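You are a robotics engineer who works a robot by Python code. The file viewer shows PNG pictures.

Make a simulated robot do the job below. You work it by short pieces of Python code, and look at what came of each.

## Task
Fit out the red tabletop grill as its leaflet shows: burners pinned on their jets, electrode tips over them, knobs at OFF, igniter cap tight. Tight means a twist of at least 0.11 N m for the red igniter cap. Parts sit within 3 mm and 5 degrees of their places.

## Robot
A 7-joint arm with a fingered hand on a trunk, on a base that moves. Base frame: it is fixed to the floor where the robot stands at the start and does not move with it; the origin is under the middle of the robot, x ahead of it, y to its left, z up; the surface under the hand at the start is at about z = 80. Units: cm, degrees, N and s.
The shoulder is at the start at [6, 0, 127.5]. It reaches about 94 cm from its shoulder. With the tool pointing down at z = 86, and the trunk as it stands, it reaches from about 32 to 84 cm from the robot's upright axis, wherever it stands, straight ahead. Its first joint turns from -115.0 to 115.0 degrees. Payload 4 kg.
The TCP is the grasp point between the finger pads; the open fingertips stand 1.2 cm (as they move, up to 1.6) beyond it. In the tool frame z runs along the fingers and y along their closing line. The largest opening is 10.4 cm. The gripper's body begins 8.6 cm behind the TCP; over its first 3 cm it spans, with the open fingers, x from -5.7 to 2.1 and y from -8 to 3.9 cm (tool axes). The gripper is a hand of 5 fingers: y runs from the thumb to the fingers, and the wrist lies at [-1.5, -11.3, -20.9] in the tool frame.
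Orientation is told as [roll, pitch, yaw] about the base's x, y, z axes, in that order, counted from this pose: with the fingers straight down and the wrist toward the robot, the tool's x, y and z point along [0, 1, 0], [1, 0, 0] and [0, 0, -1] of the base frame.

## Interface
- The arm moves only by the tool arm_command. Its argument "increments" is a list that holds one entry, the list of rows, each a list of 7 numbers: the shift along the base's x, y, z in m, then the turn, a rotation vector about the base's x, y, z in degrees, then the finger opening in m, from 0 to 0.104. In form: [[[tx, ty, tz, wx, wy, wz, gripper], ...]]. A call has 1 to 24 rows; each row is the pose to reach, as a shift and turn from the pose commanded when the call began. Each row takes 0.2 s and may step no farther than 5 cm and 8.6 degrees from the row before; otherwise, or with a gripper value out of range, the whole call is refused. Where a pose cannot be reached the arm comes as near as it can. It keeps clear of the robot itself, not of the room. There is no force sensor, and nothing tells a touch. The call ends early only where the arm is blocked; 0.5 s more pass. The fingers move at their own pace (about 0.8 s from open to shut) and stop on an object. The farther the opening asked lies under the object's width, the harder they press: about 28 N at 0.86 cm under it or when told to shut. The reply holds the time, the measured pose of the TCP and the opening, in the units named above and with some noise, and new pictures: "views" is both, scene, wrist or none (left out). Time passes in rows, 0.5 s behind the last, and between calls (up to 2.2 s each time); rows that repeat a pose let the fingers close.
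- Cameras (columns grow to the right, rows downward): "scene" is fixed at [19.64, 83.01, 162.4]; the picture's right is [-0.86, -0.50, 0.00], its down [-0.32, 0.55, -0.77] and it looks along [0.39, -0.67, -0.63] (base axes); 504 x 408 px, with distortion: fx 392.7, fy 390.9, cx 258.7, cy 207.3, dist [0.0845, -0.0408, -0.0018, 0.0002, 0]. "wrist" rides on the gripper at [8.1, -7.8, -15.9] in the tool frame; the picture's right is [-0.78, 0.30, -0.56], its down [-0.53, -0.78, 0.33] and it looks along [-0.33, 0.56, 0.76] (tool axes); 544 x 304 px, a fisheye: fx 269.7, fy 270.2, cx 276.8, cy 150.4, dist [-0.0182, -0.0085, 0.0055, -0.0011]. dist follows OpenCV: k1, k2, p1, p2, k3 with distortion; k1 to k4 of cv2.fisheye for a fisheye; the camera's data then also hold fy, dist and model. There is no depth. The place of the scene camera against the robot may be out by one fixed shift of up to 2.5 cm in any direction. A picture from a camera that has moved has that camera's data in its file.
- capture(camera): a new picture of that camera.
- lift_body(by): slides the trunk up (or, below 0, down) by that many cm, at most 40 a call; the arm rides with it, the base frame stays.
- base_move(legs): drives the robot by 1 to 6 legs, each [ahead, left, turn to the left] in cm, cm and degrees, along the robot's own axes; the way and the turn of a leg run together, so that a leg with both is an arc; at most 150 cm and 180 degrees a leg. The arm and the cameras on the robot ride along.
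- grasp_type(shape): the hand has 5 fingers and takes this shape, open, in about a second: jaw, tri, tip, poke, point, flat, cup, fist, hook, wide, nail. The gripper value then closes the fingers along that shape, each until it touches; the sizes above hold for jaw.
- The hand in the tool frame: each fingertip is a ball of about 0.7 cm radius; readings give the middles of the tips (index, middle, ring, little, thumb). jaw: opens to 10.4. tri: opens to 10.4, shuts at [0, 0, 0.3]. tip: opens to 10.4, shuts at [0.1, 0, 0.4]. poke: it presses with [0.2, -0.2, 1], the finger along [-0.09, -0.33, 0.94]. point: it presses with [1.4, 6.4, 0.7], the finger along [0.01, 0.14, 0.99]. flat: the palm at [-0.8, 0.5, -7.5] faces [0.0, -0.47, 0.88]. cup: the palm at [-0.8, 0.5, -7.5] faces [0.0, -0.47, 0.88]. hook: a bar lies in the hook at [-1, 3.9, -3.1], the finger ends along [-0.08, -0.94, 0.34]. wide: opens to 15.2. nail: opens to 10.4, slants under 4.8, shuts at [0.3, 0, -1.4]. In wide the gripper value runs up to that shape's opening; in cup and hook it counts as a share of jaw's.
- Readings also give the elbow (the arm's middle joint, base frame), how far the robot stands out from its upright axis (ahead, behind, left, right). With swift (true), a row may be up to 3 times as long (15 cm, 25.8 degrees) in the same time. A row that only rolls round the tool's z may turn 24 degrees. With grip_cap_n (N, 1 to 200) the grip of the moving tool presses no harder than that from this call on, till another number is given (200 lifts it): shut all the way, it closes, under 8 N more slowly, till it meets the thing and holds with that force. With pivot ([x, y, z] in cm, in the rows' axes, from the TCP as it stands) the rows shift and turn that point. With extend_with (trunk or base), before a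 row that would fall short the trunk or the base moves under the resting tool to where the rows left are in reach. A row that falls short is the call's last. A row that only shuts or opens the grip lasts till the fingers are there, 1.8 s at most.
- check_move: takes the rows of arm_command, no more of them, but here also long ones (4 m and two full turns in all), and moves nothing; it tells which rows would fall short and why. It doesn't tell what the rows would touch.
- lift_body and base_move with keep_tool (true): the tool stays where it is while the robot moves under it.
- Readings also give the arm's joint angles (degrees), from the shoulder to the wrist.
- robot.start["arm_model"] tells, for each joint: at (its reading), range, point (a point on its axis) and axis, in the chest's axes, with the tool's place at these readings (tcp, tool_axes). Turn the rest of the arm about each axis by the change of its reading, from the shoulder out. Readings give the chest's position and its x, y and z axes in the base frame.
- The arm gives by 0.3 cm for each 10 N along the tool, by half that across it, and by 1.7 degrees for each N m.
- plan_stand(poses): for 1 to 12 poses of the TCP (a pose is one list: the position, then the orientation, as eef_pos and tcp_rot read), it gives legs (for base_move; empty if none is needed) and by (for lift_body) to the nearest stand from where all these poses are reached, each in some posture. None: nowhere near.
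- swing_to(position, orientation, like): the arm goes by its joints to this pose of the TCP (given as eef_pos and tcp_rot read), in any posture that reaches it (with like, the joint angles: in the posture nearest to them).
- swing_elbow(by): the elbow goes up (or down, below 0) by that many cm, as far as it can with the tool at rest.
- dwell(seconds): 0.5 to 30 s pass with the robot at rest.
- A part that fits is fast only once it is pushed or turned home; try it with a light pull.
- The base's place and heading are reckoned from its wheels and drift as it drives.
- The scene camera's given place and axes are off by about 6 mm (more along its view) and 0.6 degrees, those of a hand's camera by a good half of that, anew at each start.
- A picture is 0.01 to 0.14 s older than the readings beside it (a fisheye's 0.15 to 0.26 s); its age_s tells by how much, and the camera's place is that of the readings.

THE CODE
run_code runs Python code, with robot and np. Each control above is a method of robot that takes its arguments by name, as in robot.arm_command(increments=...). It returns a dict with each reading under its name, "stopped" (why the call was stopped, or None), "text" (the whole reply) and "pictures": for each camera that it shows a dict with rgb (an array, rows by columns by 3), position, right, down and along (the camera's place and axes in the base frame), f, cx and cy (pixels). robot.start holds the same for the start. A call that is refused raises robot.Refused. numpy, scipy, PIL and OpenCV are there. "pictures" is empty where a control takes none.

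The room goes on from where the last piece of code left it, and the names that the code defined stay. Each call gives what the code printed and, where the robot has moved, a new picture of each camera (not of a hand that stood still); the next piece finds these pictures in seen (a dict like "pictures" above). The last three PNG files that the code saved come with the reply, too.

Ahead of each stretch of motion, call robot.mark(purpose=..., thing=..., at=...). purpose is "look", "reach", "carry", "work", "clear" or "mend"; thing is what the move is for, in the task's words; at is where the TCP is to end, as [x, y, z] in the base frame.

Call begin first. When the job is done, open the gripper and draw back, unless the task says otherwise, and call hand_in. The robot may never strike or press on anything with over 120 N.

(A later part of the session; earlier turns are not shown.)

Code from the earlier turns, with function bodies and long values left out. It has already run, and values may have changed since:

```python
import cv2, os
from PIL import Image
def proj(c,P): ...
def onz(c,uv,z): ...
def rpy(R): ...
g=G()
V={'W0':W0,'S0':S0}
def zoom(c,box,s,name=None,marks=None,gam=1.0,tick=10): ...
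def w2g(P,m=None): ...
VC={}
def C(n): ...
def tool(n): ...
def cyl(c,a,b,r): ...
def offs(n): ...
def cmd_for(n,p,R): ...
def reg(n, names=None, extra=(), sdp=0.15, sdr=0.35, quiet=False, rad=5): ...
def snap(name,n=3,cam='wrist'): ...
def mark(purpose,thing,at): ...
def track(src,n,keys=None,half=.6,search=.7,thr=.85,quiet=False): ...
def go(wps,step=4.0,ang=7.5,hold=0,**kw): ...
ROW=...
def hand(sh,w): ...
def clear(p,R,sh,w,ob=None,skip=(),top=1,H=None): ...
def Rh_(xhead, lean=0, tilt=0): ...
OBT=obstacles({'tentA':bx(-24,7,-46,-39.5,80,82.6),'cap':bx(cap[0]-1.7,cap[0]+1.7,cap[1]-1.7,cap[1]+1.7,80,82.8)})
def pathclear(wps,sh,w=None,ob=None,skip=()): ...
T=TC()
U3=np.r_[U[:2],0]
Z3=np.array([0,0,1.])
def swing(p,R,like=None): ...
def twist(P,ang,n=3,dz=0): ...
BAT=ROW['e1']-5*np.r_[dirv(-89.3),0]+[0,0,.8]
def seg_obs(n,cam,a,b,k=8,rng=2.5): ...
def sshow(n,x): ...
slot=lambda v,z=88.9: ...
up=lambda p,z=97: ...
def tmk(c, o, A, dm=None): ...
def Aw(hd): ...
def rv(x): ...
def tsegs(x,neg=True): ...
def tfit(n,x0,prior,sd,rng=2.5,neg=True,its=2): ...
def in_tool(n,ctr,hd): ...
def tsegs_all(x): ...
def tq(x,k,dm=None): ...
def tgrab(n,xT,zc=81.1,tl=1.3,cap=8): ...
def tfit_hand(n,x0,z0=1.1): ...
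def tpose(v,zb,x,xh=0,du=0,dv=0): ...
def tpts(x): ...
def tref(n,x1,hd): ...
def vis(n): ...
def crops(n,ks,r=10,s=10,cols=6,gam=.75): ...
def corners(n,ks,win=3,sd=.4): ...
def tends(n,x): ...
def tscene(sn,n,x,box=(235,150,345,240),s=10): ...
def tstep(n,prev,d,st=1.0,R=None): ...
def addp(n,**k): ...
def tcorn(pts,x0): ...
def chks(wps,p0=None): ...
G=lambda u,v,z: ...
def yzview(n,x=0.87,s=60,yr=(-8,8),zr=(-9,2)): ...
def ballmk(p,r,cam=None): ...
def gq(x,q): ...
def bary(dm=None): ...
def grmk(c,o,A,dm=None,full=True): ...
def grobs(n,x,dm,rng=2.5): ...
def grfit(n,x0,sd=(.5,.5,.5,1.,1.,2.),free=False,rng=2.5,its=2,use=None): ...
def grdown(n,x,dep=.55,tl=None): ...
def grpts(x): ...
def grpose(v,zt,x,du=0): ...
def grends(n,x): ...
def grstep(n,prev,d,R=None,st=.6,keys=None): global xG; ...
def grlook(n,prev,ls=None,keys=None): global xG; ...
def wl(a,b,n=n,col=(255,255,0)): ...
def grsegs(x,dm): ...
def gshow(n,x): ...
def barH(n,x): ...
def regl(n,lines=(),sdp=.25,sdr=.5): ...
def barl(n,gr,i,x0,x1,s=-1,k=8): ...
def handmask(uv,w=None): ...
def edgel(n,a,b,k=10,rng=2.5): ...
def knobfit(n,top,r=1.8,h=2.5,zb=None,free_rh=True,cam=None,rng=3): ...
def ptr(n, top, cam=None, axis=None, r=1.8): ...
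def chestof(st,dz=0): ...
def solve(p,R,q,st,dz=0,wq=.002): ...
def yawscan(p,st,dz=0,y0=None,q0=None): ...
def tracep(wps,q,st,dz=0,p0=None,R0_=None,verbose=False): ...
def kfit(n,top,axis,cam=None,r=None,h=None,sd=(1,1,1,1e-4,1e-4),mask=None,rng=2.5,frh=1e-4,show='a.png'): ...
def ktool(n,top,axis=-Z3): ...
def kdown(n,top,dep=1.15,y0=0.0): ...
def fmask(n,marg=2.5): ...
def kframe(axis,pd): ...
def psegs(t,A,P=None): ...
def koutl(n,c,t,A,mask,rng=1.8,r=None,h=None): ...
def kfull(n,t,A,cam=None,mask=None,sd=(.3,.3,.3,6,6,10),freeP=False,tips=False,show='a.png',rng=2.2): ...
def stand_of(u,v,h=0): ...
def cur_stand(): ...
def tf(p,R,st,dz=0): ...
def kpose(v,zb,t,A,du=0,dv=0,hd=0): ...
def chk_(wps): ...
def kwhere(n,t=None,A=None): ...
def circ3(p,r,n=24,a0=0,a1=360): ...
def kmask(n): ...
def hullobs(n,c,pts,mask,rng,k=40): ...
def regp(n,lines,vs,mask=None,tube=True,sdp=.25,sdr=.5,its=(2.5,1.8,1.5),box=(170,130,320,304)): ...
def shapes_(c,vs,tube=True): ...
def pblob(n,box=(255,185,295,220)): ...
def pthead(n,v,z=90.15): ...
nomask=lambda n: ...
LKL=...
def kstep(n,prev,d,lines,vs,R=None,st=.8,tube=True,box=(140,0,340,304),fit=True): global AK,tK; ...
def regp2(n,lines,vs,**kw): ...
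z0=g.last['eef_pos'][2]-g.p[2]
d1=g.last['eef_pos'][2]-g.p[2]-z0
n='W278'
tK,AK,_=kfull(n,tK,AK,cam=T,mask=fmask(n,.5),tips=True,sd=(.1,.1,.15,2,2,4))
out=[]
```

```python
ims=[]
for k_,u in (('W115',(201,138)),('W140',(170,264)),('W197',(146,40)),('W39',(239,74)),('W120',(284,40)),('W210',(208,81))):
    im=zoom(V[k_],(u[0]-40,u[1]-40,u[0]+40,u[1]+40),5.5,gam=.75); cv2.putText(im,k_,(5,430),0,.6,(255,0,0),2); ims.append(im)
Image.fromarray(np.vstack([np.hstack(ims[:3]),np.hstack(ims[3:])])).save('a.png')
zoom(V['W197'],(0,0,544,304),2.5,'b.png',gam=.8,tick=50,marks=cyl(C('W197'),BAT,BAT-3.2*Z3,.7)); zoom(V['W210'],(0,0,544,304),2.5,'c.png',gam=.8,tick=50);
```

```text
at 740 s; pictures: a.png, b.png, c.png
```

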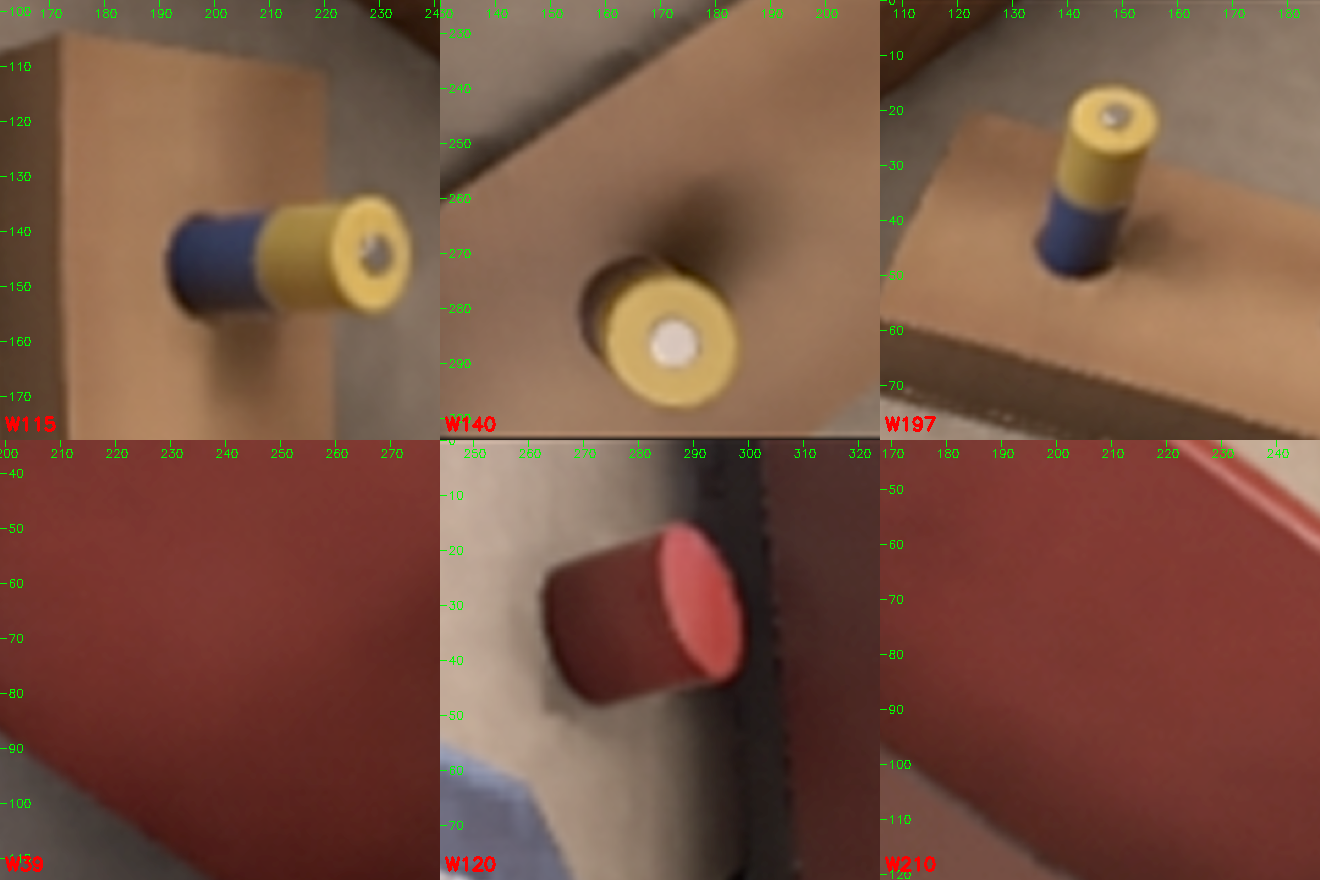

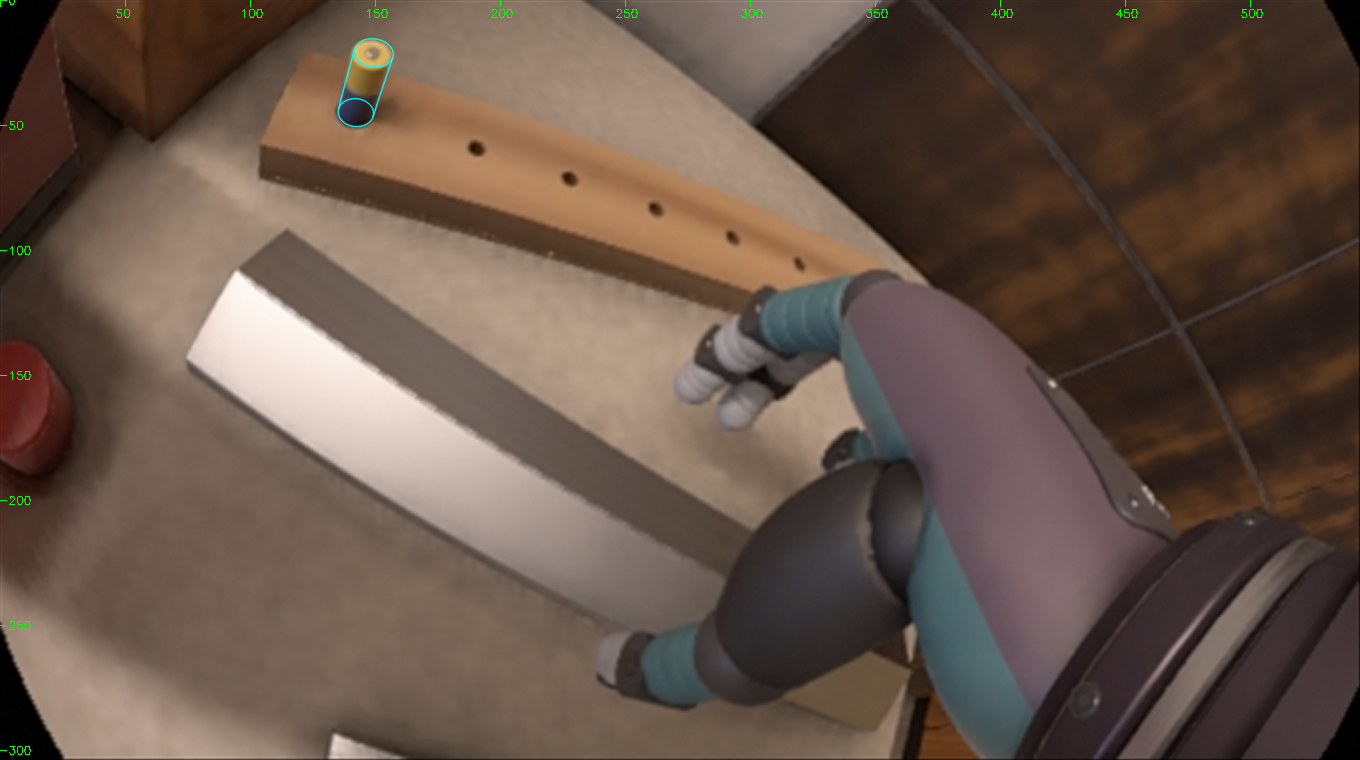

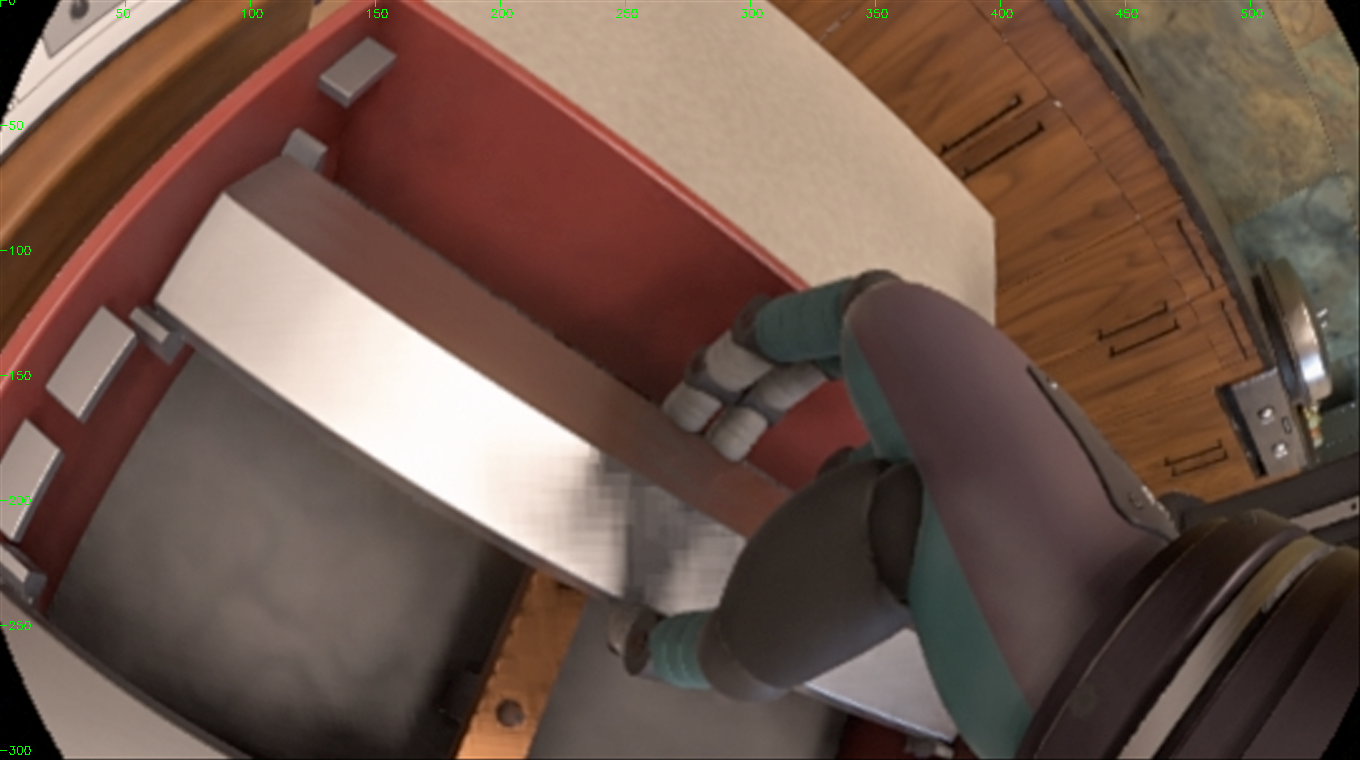

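```python
import inspect
print(g.p, rpy(g.R), g.w)
mark('clear','left knob',[g.p[0],g.p[1],97])
go([(np.r_[g.p[:2],89.1],None,4.8)],hold=2,grip_cap_n=15)
go([(np.r_[g.p[:2],96.5],None,4.8)],hold=1)
snap('W279')
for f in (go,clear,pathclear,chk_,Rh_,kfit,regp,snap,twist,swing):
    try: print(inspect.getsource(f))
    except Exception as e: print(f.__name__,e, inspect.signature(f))
print(OBT)
```

```text
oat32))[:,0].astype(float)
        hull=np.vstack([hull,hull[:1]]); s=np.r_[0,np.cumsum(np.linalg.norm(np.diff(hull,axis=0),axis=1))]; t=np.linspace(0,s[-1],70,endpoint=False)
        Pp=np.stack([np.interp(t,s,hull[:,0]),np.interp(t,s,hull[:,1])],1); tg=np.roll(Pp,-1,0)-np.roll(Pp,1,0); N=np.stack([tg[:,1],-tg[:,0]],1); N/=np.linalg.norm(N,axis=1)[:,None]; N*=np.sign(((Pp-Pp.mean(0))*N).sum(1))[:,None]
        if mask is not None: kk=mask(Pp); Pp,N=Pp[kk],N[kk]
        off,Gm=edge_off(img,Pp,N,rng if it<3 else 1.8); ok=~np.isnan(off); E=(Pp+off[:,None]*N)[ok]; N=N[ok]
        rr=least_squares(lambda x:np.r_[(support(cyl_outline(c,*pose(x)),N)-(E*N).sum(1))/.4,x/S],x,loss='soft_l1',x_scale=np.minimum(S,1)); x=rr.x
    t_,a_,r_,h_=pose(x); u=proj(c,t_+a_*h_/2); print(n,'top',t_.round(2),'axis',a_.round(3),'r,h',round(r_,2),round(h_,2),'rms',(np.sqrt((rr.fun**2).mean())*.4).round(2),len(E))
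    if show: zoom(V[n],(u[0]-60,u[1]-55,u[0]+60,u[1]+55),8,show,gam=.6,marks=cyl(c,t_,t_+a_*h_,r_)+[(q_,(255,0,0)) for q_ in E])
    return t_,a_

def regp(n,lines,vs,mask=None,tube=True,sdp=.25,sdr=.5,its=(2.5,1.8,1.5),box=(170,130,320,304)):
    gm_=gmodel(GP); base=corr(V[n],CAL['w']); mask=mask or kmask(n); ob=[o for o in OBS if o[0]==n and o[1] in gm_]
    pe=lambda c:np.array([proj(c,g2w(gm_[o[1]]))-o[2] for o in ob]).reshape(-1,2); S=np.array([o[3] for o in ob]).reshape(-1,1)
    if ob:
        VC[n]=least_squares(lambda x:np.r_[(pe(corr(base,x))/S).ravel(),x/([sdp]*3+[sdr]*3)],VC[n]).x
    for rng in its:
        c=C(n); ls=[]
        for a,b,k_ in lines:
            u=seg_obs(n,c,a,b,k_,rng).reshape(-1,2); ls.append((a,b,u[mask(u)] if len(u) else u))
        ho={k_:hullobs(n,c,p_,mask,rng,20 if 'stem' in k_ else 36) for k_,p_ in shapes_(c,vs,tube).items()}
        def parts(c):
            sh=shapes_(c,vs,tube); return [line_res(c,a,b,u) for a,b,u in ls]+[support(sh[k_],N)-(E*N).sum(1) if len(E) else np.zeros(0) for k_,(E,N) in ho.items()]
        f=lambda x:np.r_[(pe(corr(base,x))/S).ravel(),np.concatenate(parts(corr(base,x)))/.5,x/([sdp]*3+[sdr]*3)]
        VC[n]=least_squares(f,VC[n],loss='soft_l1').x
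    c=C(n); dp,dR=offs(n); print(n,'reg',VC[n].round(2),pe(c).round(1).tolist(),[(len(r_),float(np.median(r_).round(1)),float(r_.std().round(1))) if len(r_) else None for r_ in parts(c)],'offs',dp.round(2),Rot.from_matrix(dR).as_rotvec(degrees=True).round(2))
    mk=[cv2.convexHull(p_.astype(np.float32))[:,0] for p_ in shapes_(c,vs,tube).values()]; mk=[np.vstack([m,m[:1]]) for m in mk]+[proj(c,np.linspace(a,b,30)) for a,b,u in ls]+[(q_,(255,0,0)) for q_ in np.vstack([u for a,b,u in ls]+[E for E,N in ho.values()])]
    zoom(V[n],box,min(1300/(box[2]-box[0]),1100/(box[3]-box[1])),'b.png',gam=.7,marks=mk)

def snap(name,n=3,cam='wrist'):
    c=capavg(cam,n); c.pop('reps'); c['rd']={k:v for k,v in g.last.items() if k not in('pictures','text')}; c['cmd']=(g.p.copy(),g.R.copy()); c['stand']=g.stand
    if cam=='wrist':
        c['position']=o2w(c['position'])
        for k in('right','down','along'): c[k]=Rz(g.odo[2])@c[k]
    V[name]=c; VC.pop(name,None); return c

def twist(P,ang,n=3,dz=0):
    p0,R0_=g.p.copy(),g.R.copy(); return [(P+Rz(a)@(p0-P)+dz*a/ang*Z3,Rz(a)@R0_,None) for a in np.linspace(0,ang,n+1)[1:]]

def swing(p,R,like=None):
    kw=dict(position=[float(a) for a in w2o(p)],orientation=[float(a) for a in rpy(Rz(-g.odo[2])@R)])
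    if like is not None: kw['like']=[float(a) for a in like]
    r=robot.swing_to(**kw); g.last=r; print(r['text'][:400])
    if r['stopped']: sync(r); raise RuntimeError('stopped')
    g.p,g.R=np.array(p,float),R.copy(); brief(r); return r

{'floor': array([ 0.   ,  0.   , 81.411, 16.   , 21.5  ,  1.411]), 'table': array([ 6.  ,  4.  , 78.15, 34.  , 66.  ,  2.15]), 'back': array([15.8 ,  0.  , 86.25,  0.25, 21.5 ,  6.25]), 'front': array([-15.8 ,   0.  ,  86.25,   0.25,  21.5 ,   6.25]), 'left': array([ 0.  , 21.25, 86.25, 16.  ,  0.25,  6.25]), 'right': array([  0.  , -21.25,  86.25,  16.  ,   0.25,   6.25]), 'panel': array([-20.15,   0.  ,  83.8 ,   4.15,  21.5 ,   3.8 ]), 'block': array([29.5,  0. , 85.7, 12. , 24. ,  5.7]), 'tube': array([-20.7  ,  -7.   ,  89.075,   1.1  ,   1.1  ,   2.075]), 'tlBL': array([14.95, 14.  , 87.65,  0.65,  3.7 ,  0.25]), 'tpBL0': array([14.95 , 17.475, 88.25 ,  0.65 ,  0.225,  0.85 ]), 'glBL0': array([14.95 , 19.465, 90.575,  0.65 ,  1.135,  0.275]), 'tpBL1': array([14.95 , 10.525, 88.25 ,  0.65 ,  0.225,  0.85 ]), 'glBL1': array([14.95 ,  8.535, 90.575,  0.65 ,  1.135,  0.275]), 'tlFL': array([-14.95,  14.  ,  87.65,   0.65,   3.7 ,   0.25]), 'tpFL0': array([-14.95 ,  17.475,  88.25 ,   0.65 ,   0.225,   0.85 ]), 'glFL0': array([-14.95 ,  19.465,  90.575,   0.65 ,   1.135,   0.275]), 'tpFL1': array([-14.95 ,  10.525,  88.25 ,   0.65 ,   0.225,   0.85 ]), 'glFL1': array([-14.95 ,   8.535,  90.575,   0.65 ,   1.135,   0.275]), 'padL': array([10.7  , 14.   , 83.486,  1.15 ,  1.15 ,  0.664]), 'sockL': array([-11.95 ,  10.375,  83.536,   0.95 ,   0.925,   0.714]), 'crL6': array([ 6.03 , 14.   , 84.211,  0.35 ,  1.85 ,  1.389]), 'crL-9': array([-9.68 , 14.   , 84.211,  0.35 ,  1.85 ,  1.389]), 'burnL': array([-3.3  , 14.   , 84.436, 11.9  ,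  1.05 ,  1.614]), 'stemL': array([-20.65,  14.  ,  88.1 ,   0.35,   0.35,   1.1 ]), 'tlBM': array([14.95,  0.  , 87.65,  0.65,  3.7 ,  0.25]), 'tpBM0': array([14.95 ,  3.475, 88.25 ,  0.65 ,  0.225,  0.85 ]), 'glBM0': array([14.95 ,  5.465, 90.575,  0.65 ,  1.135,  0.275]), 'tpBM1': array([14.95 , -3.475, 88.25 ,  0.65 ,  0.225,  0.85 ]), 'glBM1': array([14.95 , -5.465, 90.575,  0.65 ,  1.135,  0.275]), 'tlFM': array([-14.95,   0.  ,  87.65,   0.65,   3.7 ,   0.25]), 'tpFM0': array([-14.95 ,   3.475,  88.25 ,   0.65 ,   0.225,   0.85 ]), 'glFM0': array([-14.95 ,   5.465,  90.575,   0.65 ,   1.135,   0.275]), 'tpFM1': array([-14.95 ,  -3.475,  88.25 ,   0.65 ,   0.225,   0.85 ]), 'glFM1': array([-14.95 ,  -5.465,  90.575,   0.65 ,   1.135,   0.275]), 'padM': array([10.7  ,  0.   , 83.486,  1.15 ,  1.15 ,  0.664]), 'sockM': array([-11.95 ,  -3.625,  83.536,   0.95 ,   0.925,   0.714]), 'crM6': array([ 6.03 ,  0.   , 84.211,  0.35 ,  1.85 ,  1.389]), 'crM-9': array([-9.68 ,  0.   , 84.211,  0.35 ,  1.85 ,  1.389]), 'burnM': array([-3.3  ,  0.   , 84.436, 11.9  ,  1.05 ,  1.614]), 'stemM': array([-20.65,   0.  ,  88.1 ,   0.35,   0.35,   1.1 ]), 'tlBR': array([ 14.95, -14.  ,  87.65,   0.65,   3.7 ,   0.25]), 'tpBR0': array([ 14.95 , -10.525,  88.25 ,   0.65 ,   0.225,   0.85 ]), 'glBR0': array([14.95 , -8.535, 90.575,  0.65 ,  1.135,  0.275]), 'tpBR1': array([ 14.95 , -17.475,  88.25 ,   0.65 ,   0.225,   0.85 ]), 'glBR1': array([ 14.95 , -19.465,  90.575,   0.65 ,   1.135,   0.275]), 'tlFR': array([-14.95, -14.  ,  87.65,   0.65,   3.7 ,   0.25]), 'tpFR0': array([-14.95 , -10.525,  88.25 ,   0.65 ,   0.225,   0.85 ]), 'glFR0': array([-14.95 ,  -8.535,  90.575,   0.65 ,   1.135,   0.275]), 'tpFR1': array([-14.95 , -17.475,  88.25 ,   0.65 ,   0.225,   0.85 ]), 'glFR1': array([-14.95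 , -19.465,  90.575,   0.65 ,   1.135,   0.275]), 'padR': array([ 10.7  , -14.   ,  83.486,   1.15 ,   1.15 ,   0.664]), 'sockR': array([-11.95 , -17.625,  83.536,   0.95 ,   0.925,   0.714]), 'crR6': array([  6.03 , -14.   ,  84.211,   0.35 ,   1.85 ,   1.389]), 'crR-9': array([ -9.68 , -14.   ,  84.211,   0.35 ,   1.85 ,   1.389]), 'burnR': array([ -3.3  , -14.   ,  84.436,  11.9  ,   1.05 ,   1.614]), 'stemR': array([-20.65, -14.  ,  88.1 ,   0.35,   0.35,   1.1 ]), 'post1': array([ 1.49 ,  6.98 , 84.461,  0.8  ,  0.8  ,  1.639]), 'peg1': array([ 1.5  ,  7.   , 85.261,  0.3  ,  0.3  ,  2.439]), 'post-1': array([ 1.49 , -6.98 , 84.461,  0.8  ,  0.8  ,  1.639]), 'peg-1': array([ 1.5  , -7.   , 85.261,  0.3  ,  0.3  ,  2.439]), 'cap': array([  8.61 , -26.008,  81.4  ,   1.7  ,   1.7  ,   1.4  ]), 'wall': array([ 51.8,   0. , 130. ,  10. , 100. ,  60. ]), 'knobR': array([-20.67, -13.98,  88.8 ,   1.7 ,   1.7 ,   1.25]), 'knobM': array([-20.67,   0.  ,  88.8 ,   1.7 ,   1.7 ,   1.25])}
at 743 s; pictures: scene, wrist
```

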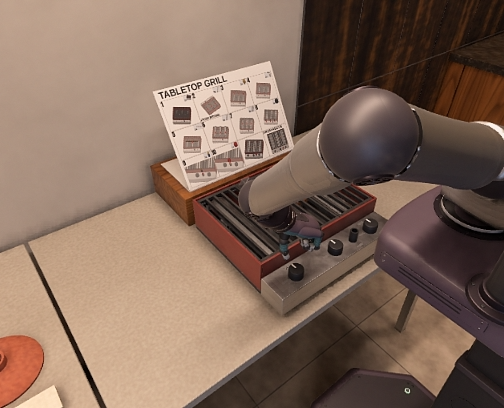

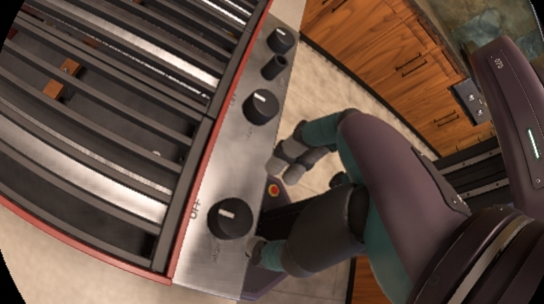

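```python
print(g.p,rpy(g.R),g.w); print(g.last['text'])
zoom(V['W279'],(170,10,330,260),5,'a.png',gam=.7)
```

```text
[42.717 21.132 96.5  ] [  -0.629   -0.611 -119.866] 4.8
time_s: 742.6
eef_pos: [43.07, 21.07, 96.48]
tcp_rot: [-0.8, -0.6, -120.4]
width: 4.78
shape: tri
fingertips: [[0.9, 3.19, 0.36], [-0.83, 3.19, 0.51], [-2.55, -0.65, -5.51], [-3.76, -0.78, -6.15], [-0.1, -3.2, 0.25]]
joint angles: [-84.0, 65.9, -47.4, 109.8, 27.2, 54.7, 120.5]
elbow: [27.12, 44.36, 142.4]
joints allow a turn about the tool's z of: [110.0, -360.0]
trunk travel left (down, up): [-86.3, 12.7]
robot x, y, heading: [6.48, 18.39, -22.1]
stands out: [39.0, 27.6, 39.0, 27.6]
chest position: [6.68, 18.71, 128.28]
chest axes: [[0.9262, -0.377, -0.0007], [0.377, 0.9262, -0.0021], [0.0014, 0.0017, 1.0]]
at 743 s; pictures: a.png
```

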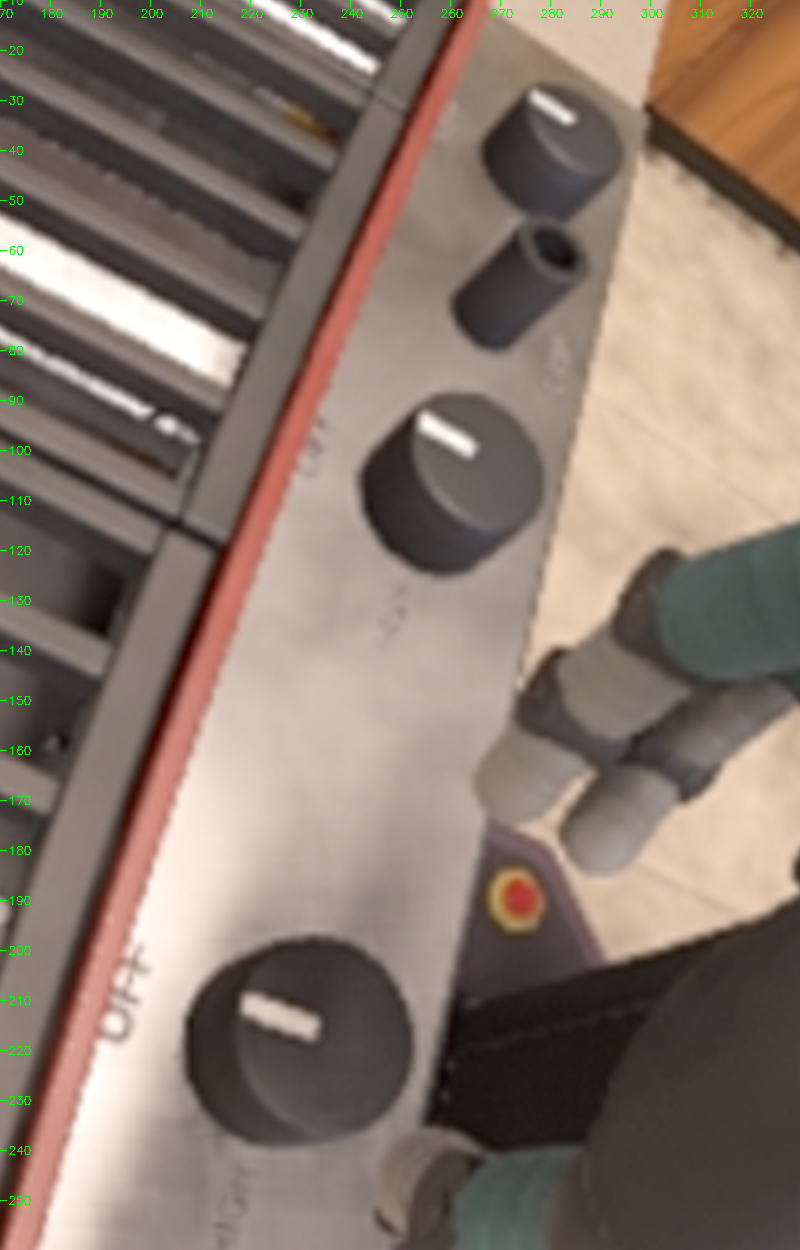

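```python
OBT['knobL']=np.array([-20.67,13.98,88.8,1.7,1.7,1.25])
print(BAT, w2g(np.array(BAT)))
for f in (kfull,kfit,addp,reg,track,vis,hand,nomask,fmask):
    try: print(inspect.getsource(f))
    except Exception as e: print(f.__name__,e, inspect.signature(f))
for xh in (20,30,45,60,75,90):
    for ln in (0,):
        R=Rh_(xh,ln); p=np.array(BAT)+[0,0,-0.4]
        print(xh,ln,clear(p,R,'tri',3.5,OBT,top=4), chk_([(p+[0,0,12],R),(p,R)]))
```

```text
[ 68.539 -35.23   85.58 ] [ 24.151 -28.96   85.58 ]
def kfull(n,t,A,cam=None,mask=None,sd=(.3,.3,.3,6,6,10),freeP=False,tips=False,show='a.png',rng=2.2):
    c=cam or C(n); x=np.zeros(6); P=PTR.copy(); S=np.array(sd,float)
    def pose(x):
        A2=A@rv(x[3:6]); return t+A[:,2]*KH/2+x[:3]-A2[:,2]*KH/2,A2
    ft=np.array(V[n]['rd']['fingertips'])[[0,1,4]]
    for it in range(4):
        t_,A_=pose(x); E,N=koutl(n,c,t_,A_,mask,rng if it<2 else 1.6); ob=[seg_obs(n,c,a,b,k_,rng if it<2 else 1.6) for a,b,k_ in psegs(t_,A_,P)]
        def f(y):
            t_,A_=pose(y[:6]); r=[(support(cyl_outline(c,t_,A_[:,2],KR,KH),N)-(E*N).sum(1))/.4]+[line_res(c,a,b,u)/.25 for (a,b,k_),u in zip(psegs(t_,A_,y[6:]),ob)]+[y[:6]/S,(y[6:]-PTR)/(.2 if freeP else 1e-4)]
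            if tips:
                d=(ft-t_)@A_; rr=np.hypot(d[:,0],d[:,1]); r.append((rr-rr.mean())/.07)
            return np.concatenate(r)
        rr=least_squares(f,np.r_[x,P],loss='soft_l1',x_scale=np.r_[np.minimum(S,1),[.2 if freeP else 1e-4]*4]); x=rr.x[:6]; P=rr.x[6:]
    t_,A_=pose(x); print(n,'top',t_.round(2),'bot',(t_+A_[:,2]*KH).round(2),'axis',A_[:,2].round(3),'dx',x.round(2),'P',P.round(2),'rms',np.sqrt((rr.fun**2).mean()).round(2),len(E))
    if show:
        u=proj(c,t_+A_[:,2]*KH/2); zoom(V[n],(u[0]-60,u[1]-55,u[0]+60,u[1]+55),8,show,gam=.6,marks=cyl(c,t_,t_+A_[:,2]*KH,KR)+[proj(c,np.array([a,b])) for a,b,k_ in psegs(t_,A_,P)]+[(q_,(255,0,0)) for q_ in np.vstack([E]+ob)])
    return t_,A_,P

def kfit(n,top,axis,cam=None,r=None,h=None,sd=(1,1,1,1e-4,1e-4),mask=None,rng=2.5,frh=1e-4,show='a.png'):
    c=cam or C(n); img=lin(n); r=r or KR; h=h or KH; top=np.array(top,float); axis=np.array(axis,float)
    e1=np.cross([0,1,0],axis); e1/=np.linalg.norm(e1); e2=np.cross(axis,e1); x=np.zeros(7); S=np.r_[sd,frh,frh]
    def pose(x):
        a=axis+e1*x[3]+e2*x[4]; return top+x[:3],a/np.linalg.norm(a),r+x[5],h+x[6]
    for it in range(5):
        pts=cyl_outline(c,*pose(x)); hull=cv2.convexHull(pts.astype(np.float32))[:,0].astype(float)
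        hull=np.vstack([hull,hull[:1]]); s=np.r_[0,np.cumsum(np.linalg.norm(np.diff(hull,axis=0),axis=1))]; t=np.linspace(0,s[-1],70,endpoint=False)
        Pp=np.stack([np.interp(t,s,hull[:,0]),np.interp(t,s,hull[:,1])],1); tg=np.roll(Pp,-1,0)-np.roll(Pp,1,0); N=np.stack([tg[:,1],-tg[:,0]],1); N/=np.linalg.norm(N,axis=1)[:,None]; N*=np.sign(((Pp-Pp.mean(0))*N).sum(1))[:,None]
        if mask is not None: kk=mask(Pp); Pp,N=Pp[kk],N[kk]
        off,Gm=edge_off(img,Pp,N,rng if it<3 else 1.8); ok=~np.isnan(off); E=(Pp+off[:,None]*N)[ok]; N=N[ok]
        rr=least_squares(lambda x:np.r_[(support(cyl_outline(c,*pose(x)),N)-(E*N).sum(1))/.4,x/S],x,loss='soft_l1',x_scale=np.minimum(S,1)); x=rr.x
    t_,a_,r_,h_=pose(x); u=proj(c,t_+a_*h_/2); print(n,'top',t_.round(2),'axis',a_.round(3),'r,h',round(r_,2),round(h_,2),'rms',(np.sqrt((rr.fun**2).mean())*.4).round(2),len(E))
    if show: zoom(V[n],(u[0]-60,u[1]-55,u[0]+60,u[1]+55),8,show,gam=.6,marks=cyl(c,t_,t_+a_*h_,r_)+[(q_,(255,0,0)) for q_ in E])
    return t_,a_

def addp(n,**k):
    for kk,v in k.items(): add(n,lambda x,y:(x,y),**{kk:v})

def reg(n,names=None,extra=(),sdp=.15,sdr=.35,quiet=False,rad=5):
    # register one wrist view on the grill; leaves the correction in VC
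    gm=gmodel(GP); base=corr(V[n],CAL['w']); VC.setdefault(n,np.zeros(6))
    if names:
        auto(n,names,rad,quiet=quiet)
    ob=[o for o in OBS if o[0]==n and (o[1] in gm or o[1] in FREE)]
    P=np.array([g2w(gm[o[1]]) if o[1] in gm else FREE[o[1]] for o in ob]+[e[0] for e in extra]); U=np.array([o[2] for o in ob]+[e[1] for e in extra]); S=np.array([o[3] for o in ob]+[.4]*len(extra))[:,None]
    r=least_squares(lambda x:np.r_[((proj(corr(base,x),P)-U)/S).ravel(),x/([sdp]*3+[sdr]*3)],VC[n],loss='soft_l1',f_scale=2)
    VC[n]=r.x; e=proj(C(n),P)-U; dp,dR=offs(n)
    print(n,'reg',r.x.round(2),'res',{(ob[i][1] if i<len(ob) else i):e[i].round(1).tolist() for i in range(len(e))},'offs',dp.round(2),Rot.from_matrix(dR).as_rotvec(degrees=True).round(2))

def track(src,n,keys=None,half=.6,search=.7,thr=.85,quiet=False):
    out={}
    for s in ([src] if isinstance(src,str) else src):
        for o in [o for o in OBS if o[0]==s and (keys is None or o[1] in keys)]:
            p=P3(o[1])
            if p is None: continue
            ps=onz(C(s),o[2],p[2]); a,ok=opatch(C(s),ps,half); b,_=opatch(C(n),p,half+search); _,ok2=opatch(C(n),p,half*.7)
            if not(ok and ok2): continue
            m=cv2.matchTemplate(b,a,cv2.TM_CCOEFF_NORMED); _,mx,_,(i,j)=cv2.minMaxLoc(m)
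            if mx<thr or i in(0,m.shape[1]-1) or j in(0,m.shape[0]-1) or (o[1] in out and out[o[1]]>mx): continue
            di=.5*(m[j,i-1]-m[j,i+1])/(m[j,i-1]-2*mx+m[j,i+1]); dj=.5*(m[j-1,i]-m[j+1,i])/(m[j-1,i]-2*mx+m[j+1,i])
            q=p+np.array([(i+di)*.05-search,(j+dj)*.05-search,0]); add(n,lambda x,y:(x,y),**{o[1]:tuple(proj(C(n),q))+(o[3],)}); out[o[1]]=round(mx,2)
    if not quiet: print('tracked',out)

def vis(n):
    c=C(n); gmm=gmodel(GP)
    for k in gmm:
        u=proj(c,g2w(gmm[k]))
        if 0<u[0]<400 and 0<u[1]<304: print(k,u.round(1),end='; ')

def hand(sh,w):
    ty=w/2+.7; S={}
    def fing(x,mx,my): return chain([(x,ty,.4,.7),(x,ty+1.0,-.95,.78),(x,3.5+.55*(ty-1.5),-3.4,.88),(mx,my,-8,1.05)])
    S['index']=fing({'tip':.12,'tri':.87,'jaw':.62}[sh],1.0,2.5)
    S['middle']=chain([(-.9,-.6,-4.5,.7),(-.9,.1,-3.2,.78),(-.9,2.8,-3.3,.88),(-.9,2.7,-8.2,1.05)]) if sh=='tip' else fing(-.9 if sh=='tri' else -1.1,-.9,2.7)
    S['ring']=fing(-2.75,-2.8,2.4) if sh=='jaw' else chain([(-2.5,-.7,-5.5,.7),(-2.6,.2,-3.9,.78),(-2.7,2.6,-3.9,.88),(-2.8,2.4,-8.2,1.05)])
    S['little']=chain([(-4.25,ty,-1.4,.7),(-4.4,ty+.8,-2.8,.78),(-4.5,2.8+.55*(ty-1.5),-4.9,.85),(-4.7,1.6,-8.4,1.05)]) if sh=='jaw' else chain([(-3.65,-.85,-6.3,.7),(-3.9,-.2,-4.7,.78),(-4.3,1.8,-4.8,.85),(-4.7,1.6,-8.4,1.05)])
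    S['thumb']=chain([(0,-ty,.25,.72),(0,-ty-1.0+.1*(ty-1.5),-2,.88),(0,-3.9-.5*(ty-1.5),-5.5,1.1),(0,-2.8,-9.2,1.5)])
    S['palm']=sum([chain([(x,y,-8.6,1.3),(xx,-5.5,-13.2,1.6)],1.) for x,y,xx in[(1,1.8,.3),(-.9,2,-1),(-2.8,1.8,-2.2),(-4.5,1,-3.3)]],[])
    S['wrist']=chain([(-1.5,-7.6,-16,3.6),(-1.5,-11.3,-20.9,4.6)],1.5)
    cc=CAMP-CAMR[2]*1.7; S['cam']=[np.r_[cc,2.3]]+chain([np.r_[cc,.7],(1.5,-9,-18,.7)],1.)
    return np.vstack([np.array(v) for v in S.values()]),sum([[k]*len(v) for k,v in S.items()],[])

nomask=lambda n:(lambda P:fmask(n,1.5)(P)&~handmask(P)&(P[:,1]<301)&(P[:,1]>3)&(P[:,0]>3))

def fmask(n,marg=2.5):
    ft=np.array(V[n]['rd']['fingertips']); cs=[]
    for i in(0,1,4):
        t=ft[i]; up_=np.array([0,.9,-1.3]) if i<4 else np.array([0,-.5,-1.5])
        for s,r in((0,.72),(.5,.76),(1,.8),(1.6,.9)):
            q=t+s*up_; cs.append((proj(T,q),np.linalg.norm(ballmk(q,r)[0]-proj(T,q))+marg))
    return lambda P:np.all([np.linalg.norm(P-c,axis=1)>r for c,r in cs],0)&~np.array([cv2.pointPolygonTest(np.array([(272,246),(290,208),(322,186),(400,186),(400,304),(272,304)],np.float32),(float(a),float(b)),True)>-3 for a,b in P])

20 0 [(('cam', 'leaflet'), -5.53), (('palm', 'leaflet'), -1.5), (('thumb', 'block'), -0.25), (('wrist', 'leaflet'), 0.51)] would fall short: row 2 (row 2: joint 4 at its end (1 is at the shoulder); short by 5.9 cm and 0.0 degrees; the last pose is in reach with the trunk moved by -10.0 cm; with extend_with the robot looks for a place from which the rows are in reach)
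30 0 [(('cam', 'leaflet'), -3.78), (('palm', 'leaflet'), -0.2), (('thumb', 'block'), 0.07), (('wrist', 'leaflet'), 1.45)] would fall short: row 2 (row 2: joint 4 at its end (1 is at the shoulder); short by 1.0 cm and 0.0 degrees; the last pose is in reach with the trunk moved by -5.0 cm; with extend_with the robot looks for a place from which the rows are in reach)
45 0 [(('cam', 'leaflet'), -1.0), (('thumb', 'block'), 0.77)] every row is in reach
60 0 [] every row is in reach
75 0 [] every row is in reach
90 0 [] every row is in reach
at 743 s; pictures: scene, wrist
```

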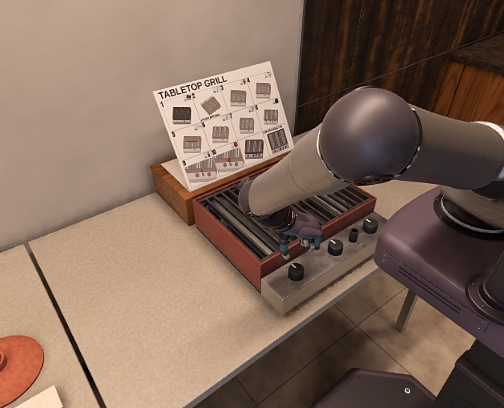

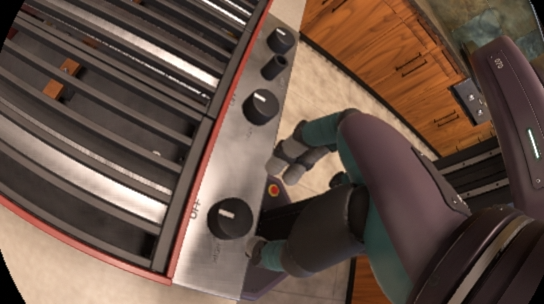

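```python
BAT=np.array(BAT)
RB=Rh_(80); 
q=np.array(g.last['joint angles'],float); st=cur_stand() if callable(cur_stand) else None; print(st,g.stand)
wps=[(G(-5,-8,99),Rh_(40),3.6),(G(17,-27,98),Rh_(75),3.6),(np.r_[BAT[:2],92.5],RB,3.6)]
pathclear(wps,'tri',4.8); 
tracep(wps+[(BAT+[0,0,-.4],RB,3.6)],q,g.stand,verbose=True)
print(chk_(wps+[(BAT+[0,0,-.4],RB,3.6)]))
```

```text
(np.float64(6.011478198887381), np.float64(18.053202767638535), np.float64(-21.542724749367256)) 4
min clear 3.47 ('index', 'front') row 2 of 36
Traceback (most recent call last):
  File "code428", line 6, in <module>
    tracep(wps+[(BAT+[0,0,-.4],RB,3.6)],q,g.stand,verbose=True)
    ~~~~~~^^^^^^^^^^^^^^^^^^^^^^^^^^^^^^^^^^^^^^^^^^^^^^^^^^^^^
  File "code383", line 9, in tracep
    qp=q; q,m,e=solve(p,R,q,st,dz); out.append((m,e,np.abs(q-qp).max()))
                ~~~~~^^^^^^^^^^^^^
  File "code382", line 6, in solve
    ch,cR=chestof(st,dz); qp=q.copy()
          ~~~~~~~^^^^^^^
  File "code382", line 4, in chestof
    def chestof(st,dz=0): return np.array([st[0],st[1],128.3+dz]),Rz(st[2])
                                           ~~^^^
TypeError: 'int' object is not subscriptable
at 743 s; pictures: none, as the robot has not moved
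```

```python
tracep(wps+[(BAT+[0,0,-.4],RB,3.6)],q,st,verbose=True)
print(chk_(wps+[(BAT+[0,0,-.4],RB,3.6)]))
```

```text
[-81  65 -48 112  24  48 113] 31 0.0
[-77  65 -49 115  21  40 106] 35 0.0
[-73  63 -49 118  18  31  98] 34 0.0
[-66  62 -48 119  15  22  91] 33 0.0
[-59  60 -47 120  10  13  83] 32 0.0
[-50  58 -45 120   5   5  77] 32 0.0
[-41  56 -43 119  -2  -2  70] 33 0.0
[-32  55 -40 115  -7  -4  66] 37 0.0
[-24  55 -36 111 -13  -6  63] 41 0.0
[-15  55 -31 105 -19  -6  59] 47 0.0
[ -5  55 -24  99 -25  -6  55] 53 0.0
[  5  56 -16  92 -32  -3  51] 60 0.0
[ 16  58  -4  85 -38   1  44] 67 0.0
[ 27  62   9  76 -41   7  34] 74 0.0
[ 35  69  22  66 -42  14  20] 64 0.0
[ 36  75  27  56 -42  18  13] 54 0.0
[ 35  82  32  46 -41  23   5] 44 0.0
[ 33  90  37  31 -39  28  -5] 29 0.0
[ 32  95  38  27 -38  28  -7] 25 0.0
[ 30 100  40  20 -38  29 -11] 18 0.0
[ 29 103  42  16 -37  29 -13] 14 0.0
[ 29 103  42  15 -37  30 -14] 13 0.0
end q [ 29 103  42  15 -37  30 -14] margin 13.0 err 0.0 max dq 14.0 rows 22
every row is in reach
at 743 s; pictures: scene, wrist
```

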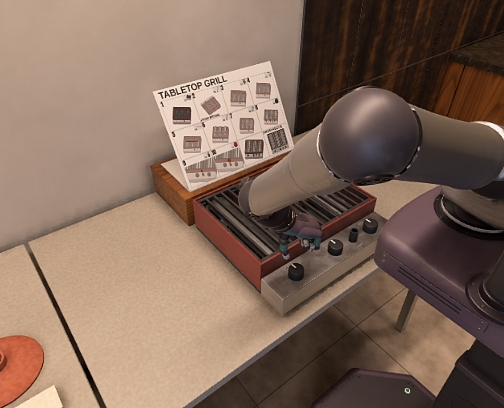

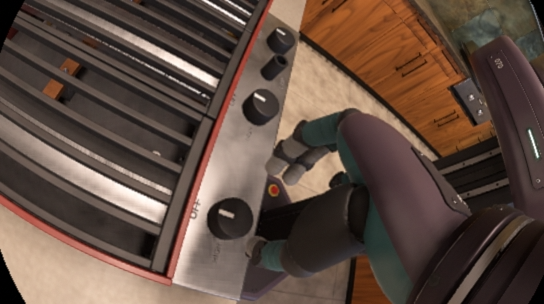

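```python
for xh in (55,60,65,70,75):
    R=Rh_(xh); p=BAT+[0,0,-.1]
    w_=[(G(-5,-8,99),Rh_(35),3.6),(G(17,-27,98),Rh_(xh),3.6),(np.r_[BAT[:2],92.5],R,3.6),(p,R,3.6)]
    print(xh,clear(p,R,'tri',3.6,OBT)); pathclear(w_,'tri',3.6); tracep(w_,q,st)
```

```text
55 (np.float64(1.0033032367100905), 'cam', 'leaflet')
min clear 1.0 ('cam', 'leaflet') row 38 of 39
end q [ 19  98  -2  21 -19  27  32] margin 19.0 err 0.0 max dq 13.0 rows 22
60 (np.float64(1.660293550833488), 'thumb', 'block')
min clear 1.66 ('thumb', 'block') row 37 of 39
end q [ 21  98   6  22 -23  25  25] margin 20.0 err 0.0 max dq 13.0 rows 22
65 (np.float64(2.000773199174412), 'thumb', 'block')
min clear 2.0 ('thumb', 'block') row 37 of 39
end q [ 24  98  15  22 -28  25  16] margin 20.0 err 0.0 max dq 13.0 rows 22
70 (np.float64(2.3554049202005465), 'thumb', 'block')
min clear 2.36 ('thumb', 'block') row 37 of 39
end q [ 26  99  24  21 -32  25   7] margin 19.0 err 0.0 max dq 13.0 rows 22
75 (np.float64(2.721489752382394), 'thumb', 'block')
min clear 2.72 ('thumb', 'block') row 37 of 39
end q [ 28 101  33  19 -35  27  -2] margin 17.0 err 0.0 max dq 14.0 rows 22
at 743 s; pictures: none, as the robot has not moved
```

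```python
RB=Rh_(70)
mark('reach','battery',BAT)
go([(G(-5,-8,99),Rh_(35),3.6),(G(17,-27,98),RB,3.6),(np.r_[BAT[:2],91.5],RB,3.6)],hold=1)
snap('W280'); c=C('W280')
u=proj(c,BAT); print(u)
zoom(V['W280'],(u[0]-70,u[1]-60,u[0]+70,u[1]+70),8,'a.png',gam=.7,marks=cyl(c,BAT,BAT-3.23*Z3,.7))
```

```text
t 747.7 pos [ 68.39 -35.17  91.48] rot [  0.   -0.1 -41.7] w 3.66 | cmd [ 68.54 -35.23  91.5 ] [  0.    0.  -41.8] | q [28.0, 86.9, 20.1, 35.6, -31.9, 23.0, 12.3] 
[238.236 213.622]
at 748 s; pictures: scene, wrist, a.png
```

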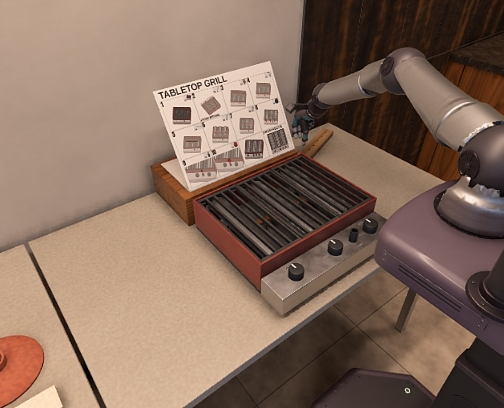

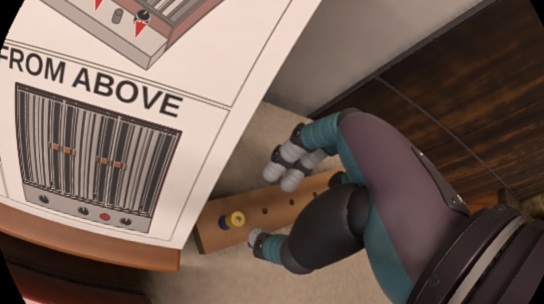

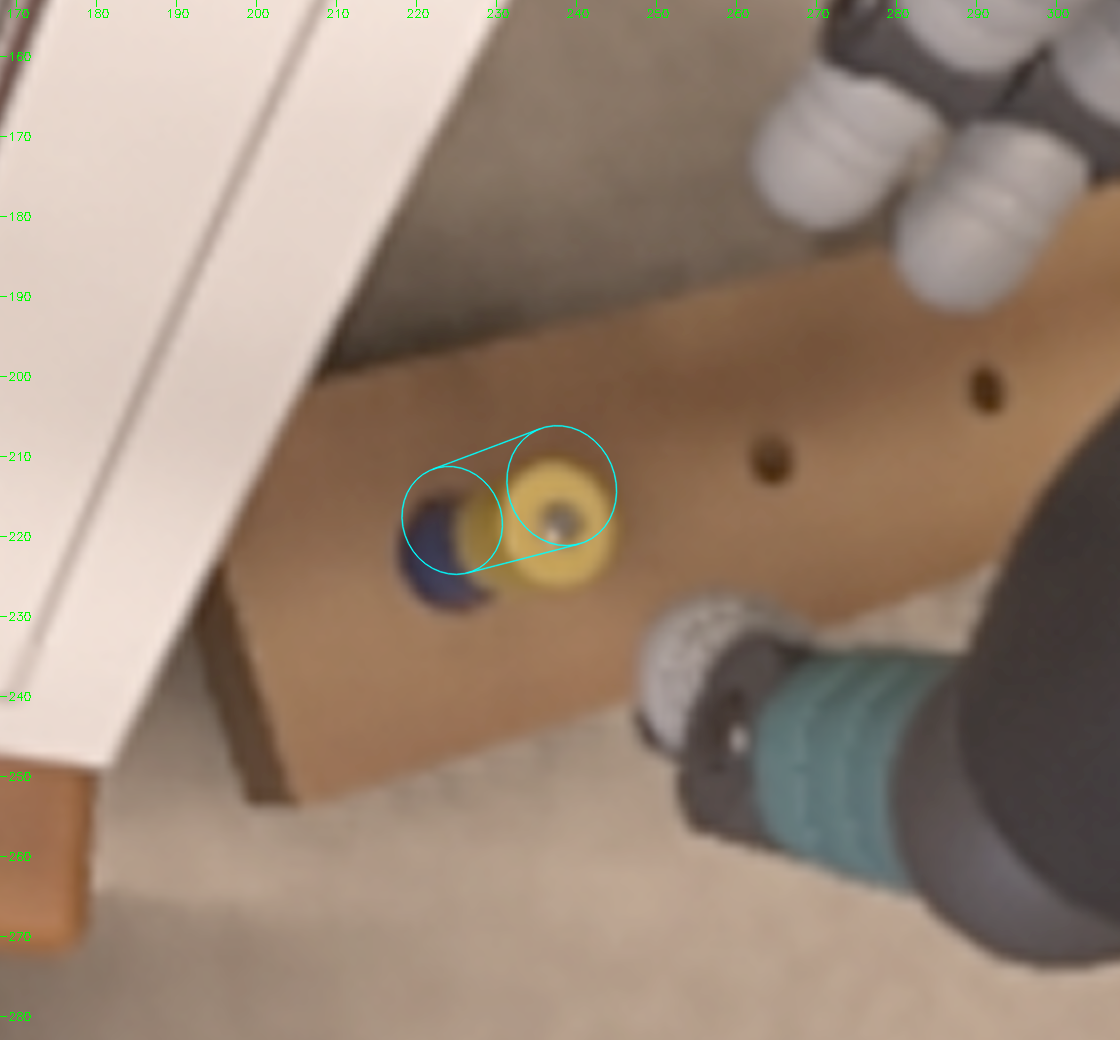

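```python
t0=onz(c,(237.3,218.3),85.58); print(t0, onz(c,(224.3,222.3),82.35))
tb,ab=kfit('W280',t0,-Z3,r=.7,h=3.23,sd=(.3,.3,.1,1e-4,1e-4),mask=nomask('W280'),rng=1.8,frh=.1)
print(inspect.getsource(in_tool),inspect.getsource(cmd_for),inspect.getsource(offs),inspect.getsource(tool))
print('in tool',in_tool('W280',tb))
```

```text
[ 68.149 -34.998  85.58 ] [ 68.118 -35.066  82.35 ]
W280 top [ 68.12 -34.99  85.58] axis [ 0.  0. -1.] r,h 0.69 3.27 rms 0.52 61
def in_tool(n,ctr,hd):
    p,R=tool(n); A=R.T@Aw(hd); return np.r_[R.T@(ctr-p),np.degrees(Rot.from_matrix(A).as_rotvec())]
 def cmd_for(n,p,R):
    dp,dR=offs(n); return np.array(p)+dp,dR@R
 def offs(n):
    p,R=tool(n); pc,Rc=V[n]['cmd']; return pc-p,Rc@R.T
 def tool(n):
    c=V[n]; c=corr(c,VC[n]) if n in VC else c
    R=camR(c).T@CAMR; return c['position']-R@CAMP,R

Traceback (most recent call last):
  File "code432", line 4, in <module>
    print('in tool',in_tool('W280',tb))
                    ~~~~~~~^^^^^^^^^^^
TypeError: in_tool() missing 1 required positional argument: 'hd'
at 748 s; pictures: a.png
```

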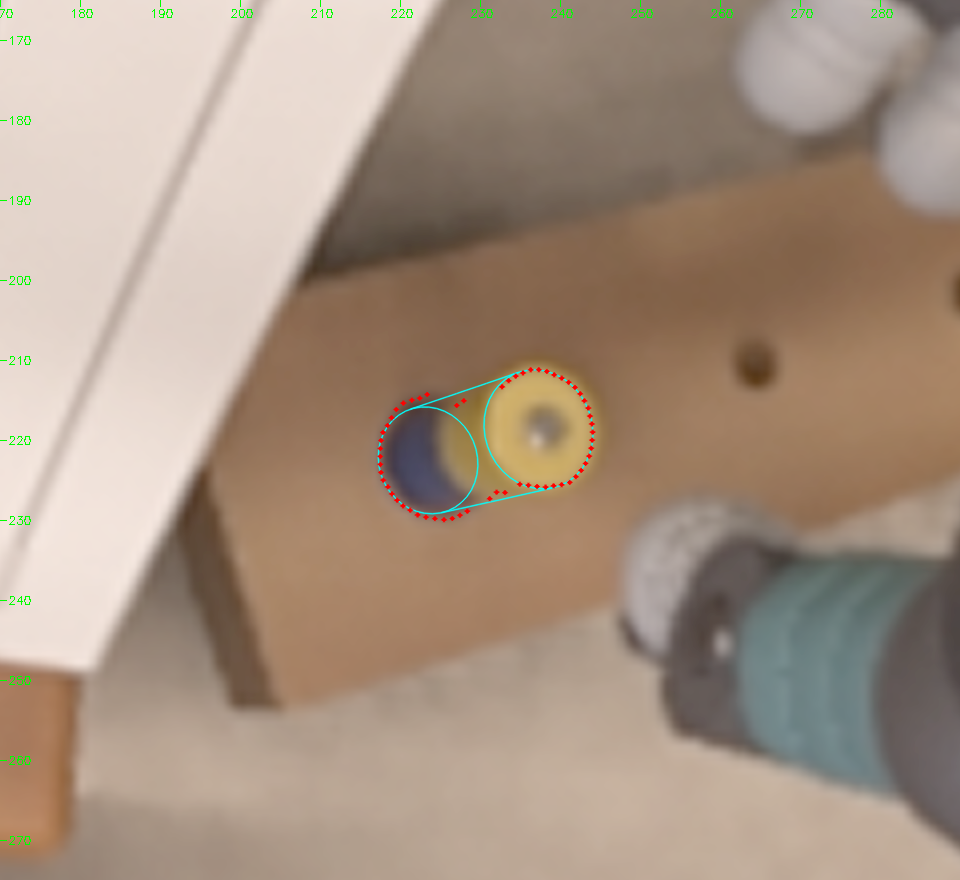

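```python
tb=np.array([68.13,-35.02,85.58])
print([x.round(2) for x in offs('W280')])
pg=tb+[0,0,-.42]-RB@np.array([0,.15,0]); pc,Rc=cmd_for('W280',pg,RB); print(pc,rpy(Rc))
mark('reach','battery',pc)
go([(np.r_[pc[:2],88],Rc,3.2),(pc,Rc,3.2)],step=2.5,hold=1)
snap('W281'); c=C('W281'); print(g.last['fingertips'],[x.round(2) for x in offs('W281')])
tb2,_=kfit('W281',tb,-Z3,r=.72,h=3.23,sd=(.3,.3,.1,1e-4,1e-4),mask=nomask('W281'),rng=2,frh=.05)
p_,R_=tool('W281'); print('in tool',R_.T@(tb2-p_))
```

```text
[array([ 0.23, -0.29, -0.1 ]), array([[ 1.,  0., -0.],
       [-0.,  1., -0.],
       [ 0.,  0.,  1.]])]
[ 68.245 -35.208  85.06 ] [  0.142   0.003 -41.875]
t 749.1 pos [ 68.12 -35.34  84.99] rot [ -0.1   0.2 -41.8] w 3.35 | cmd [ 68.24 -35.21  85.06] [  0.1   0.  -41.9] | q [26.8, 97.5, 21.9, 24.5, -30.8, 23.2, 8.0] 
[[0.87, 2.33, 0.41], [-0.93, 2.27, 0.41], [-2.5, -0.72, -5.47], [-3.76, -0.78, -6.15], [-0.01, -2.44, 0.3]] [array([ 0.21, -0.11, -0.03]), array([[ 1.,  0., -0.],
       [-0.,  1., -0.],
       [ 0.,  0.,  1.]])]
W281 top [ 68.1  -35.03  85.56] axis [ 0. -0. -1.] r,h 0.67 3.21 rms 0.51 60
in tool [ 0.09  -0.003 -0.473]
at 749 s; pictures: scene, wrist, a.png
```

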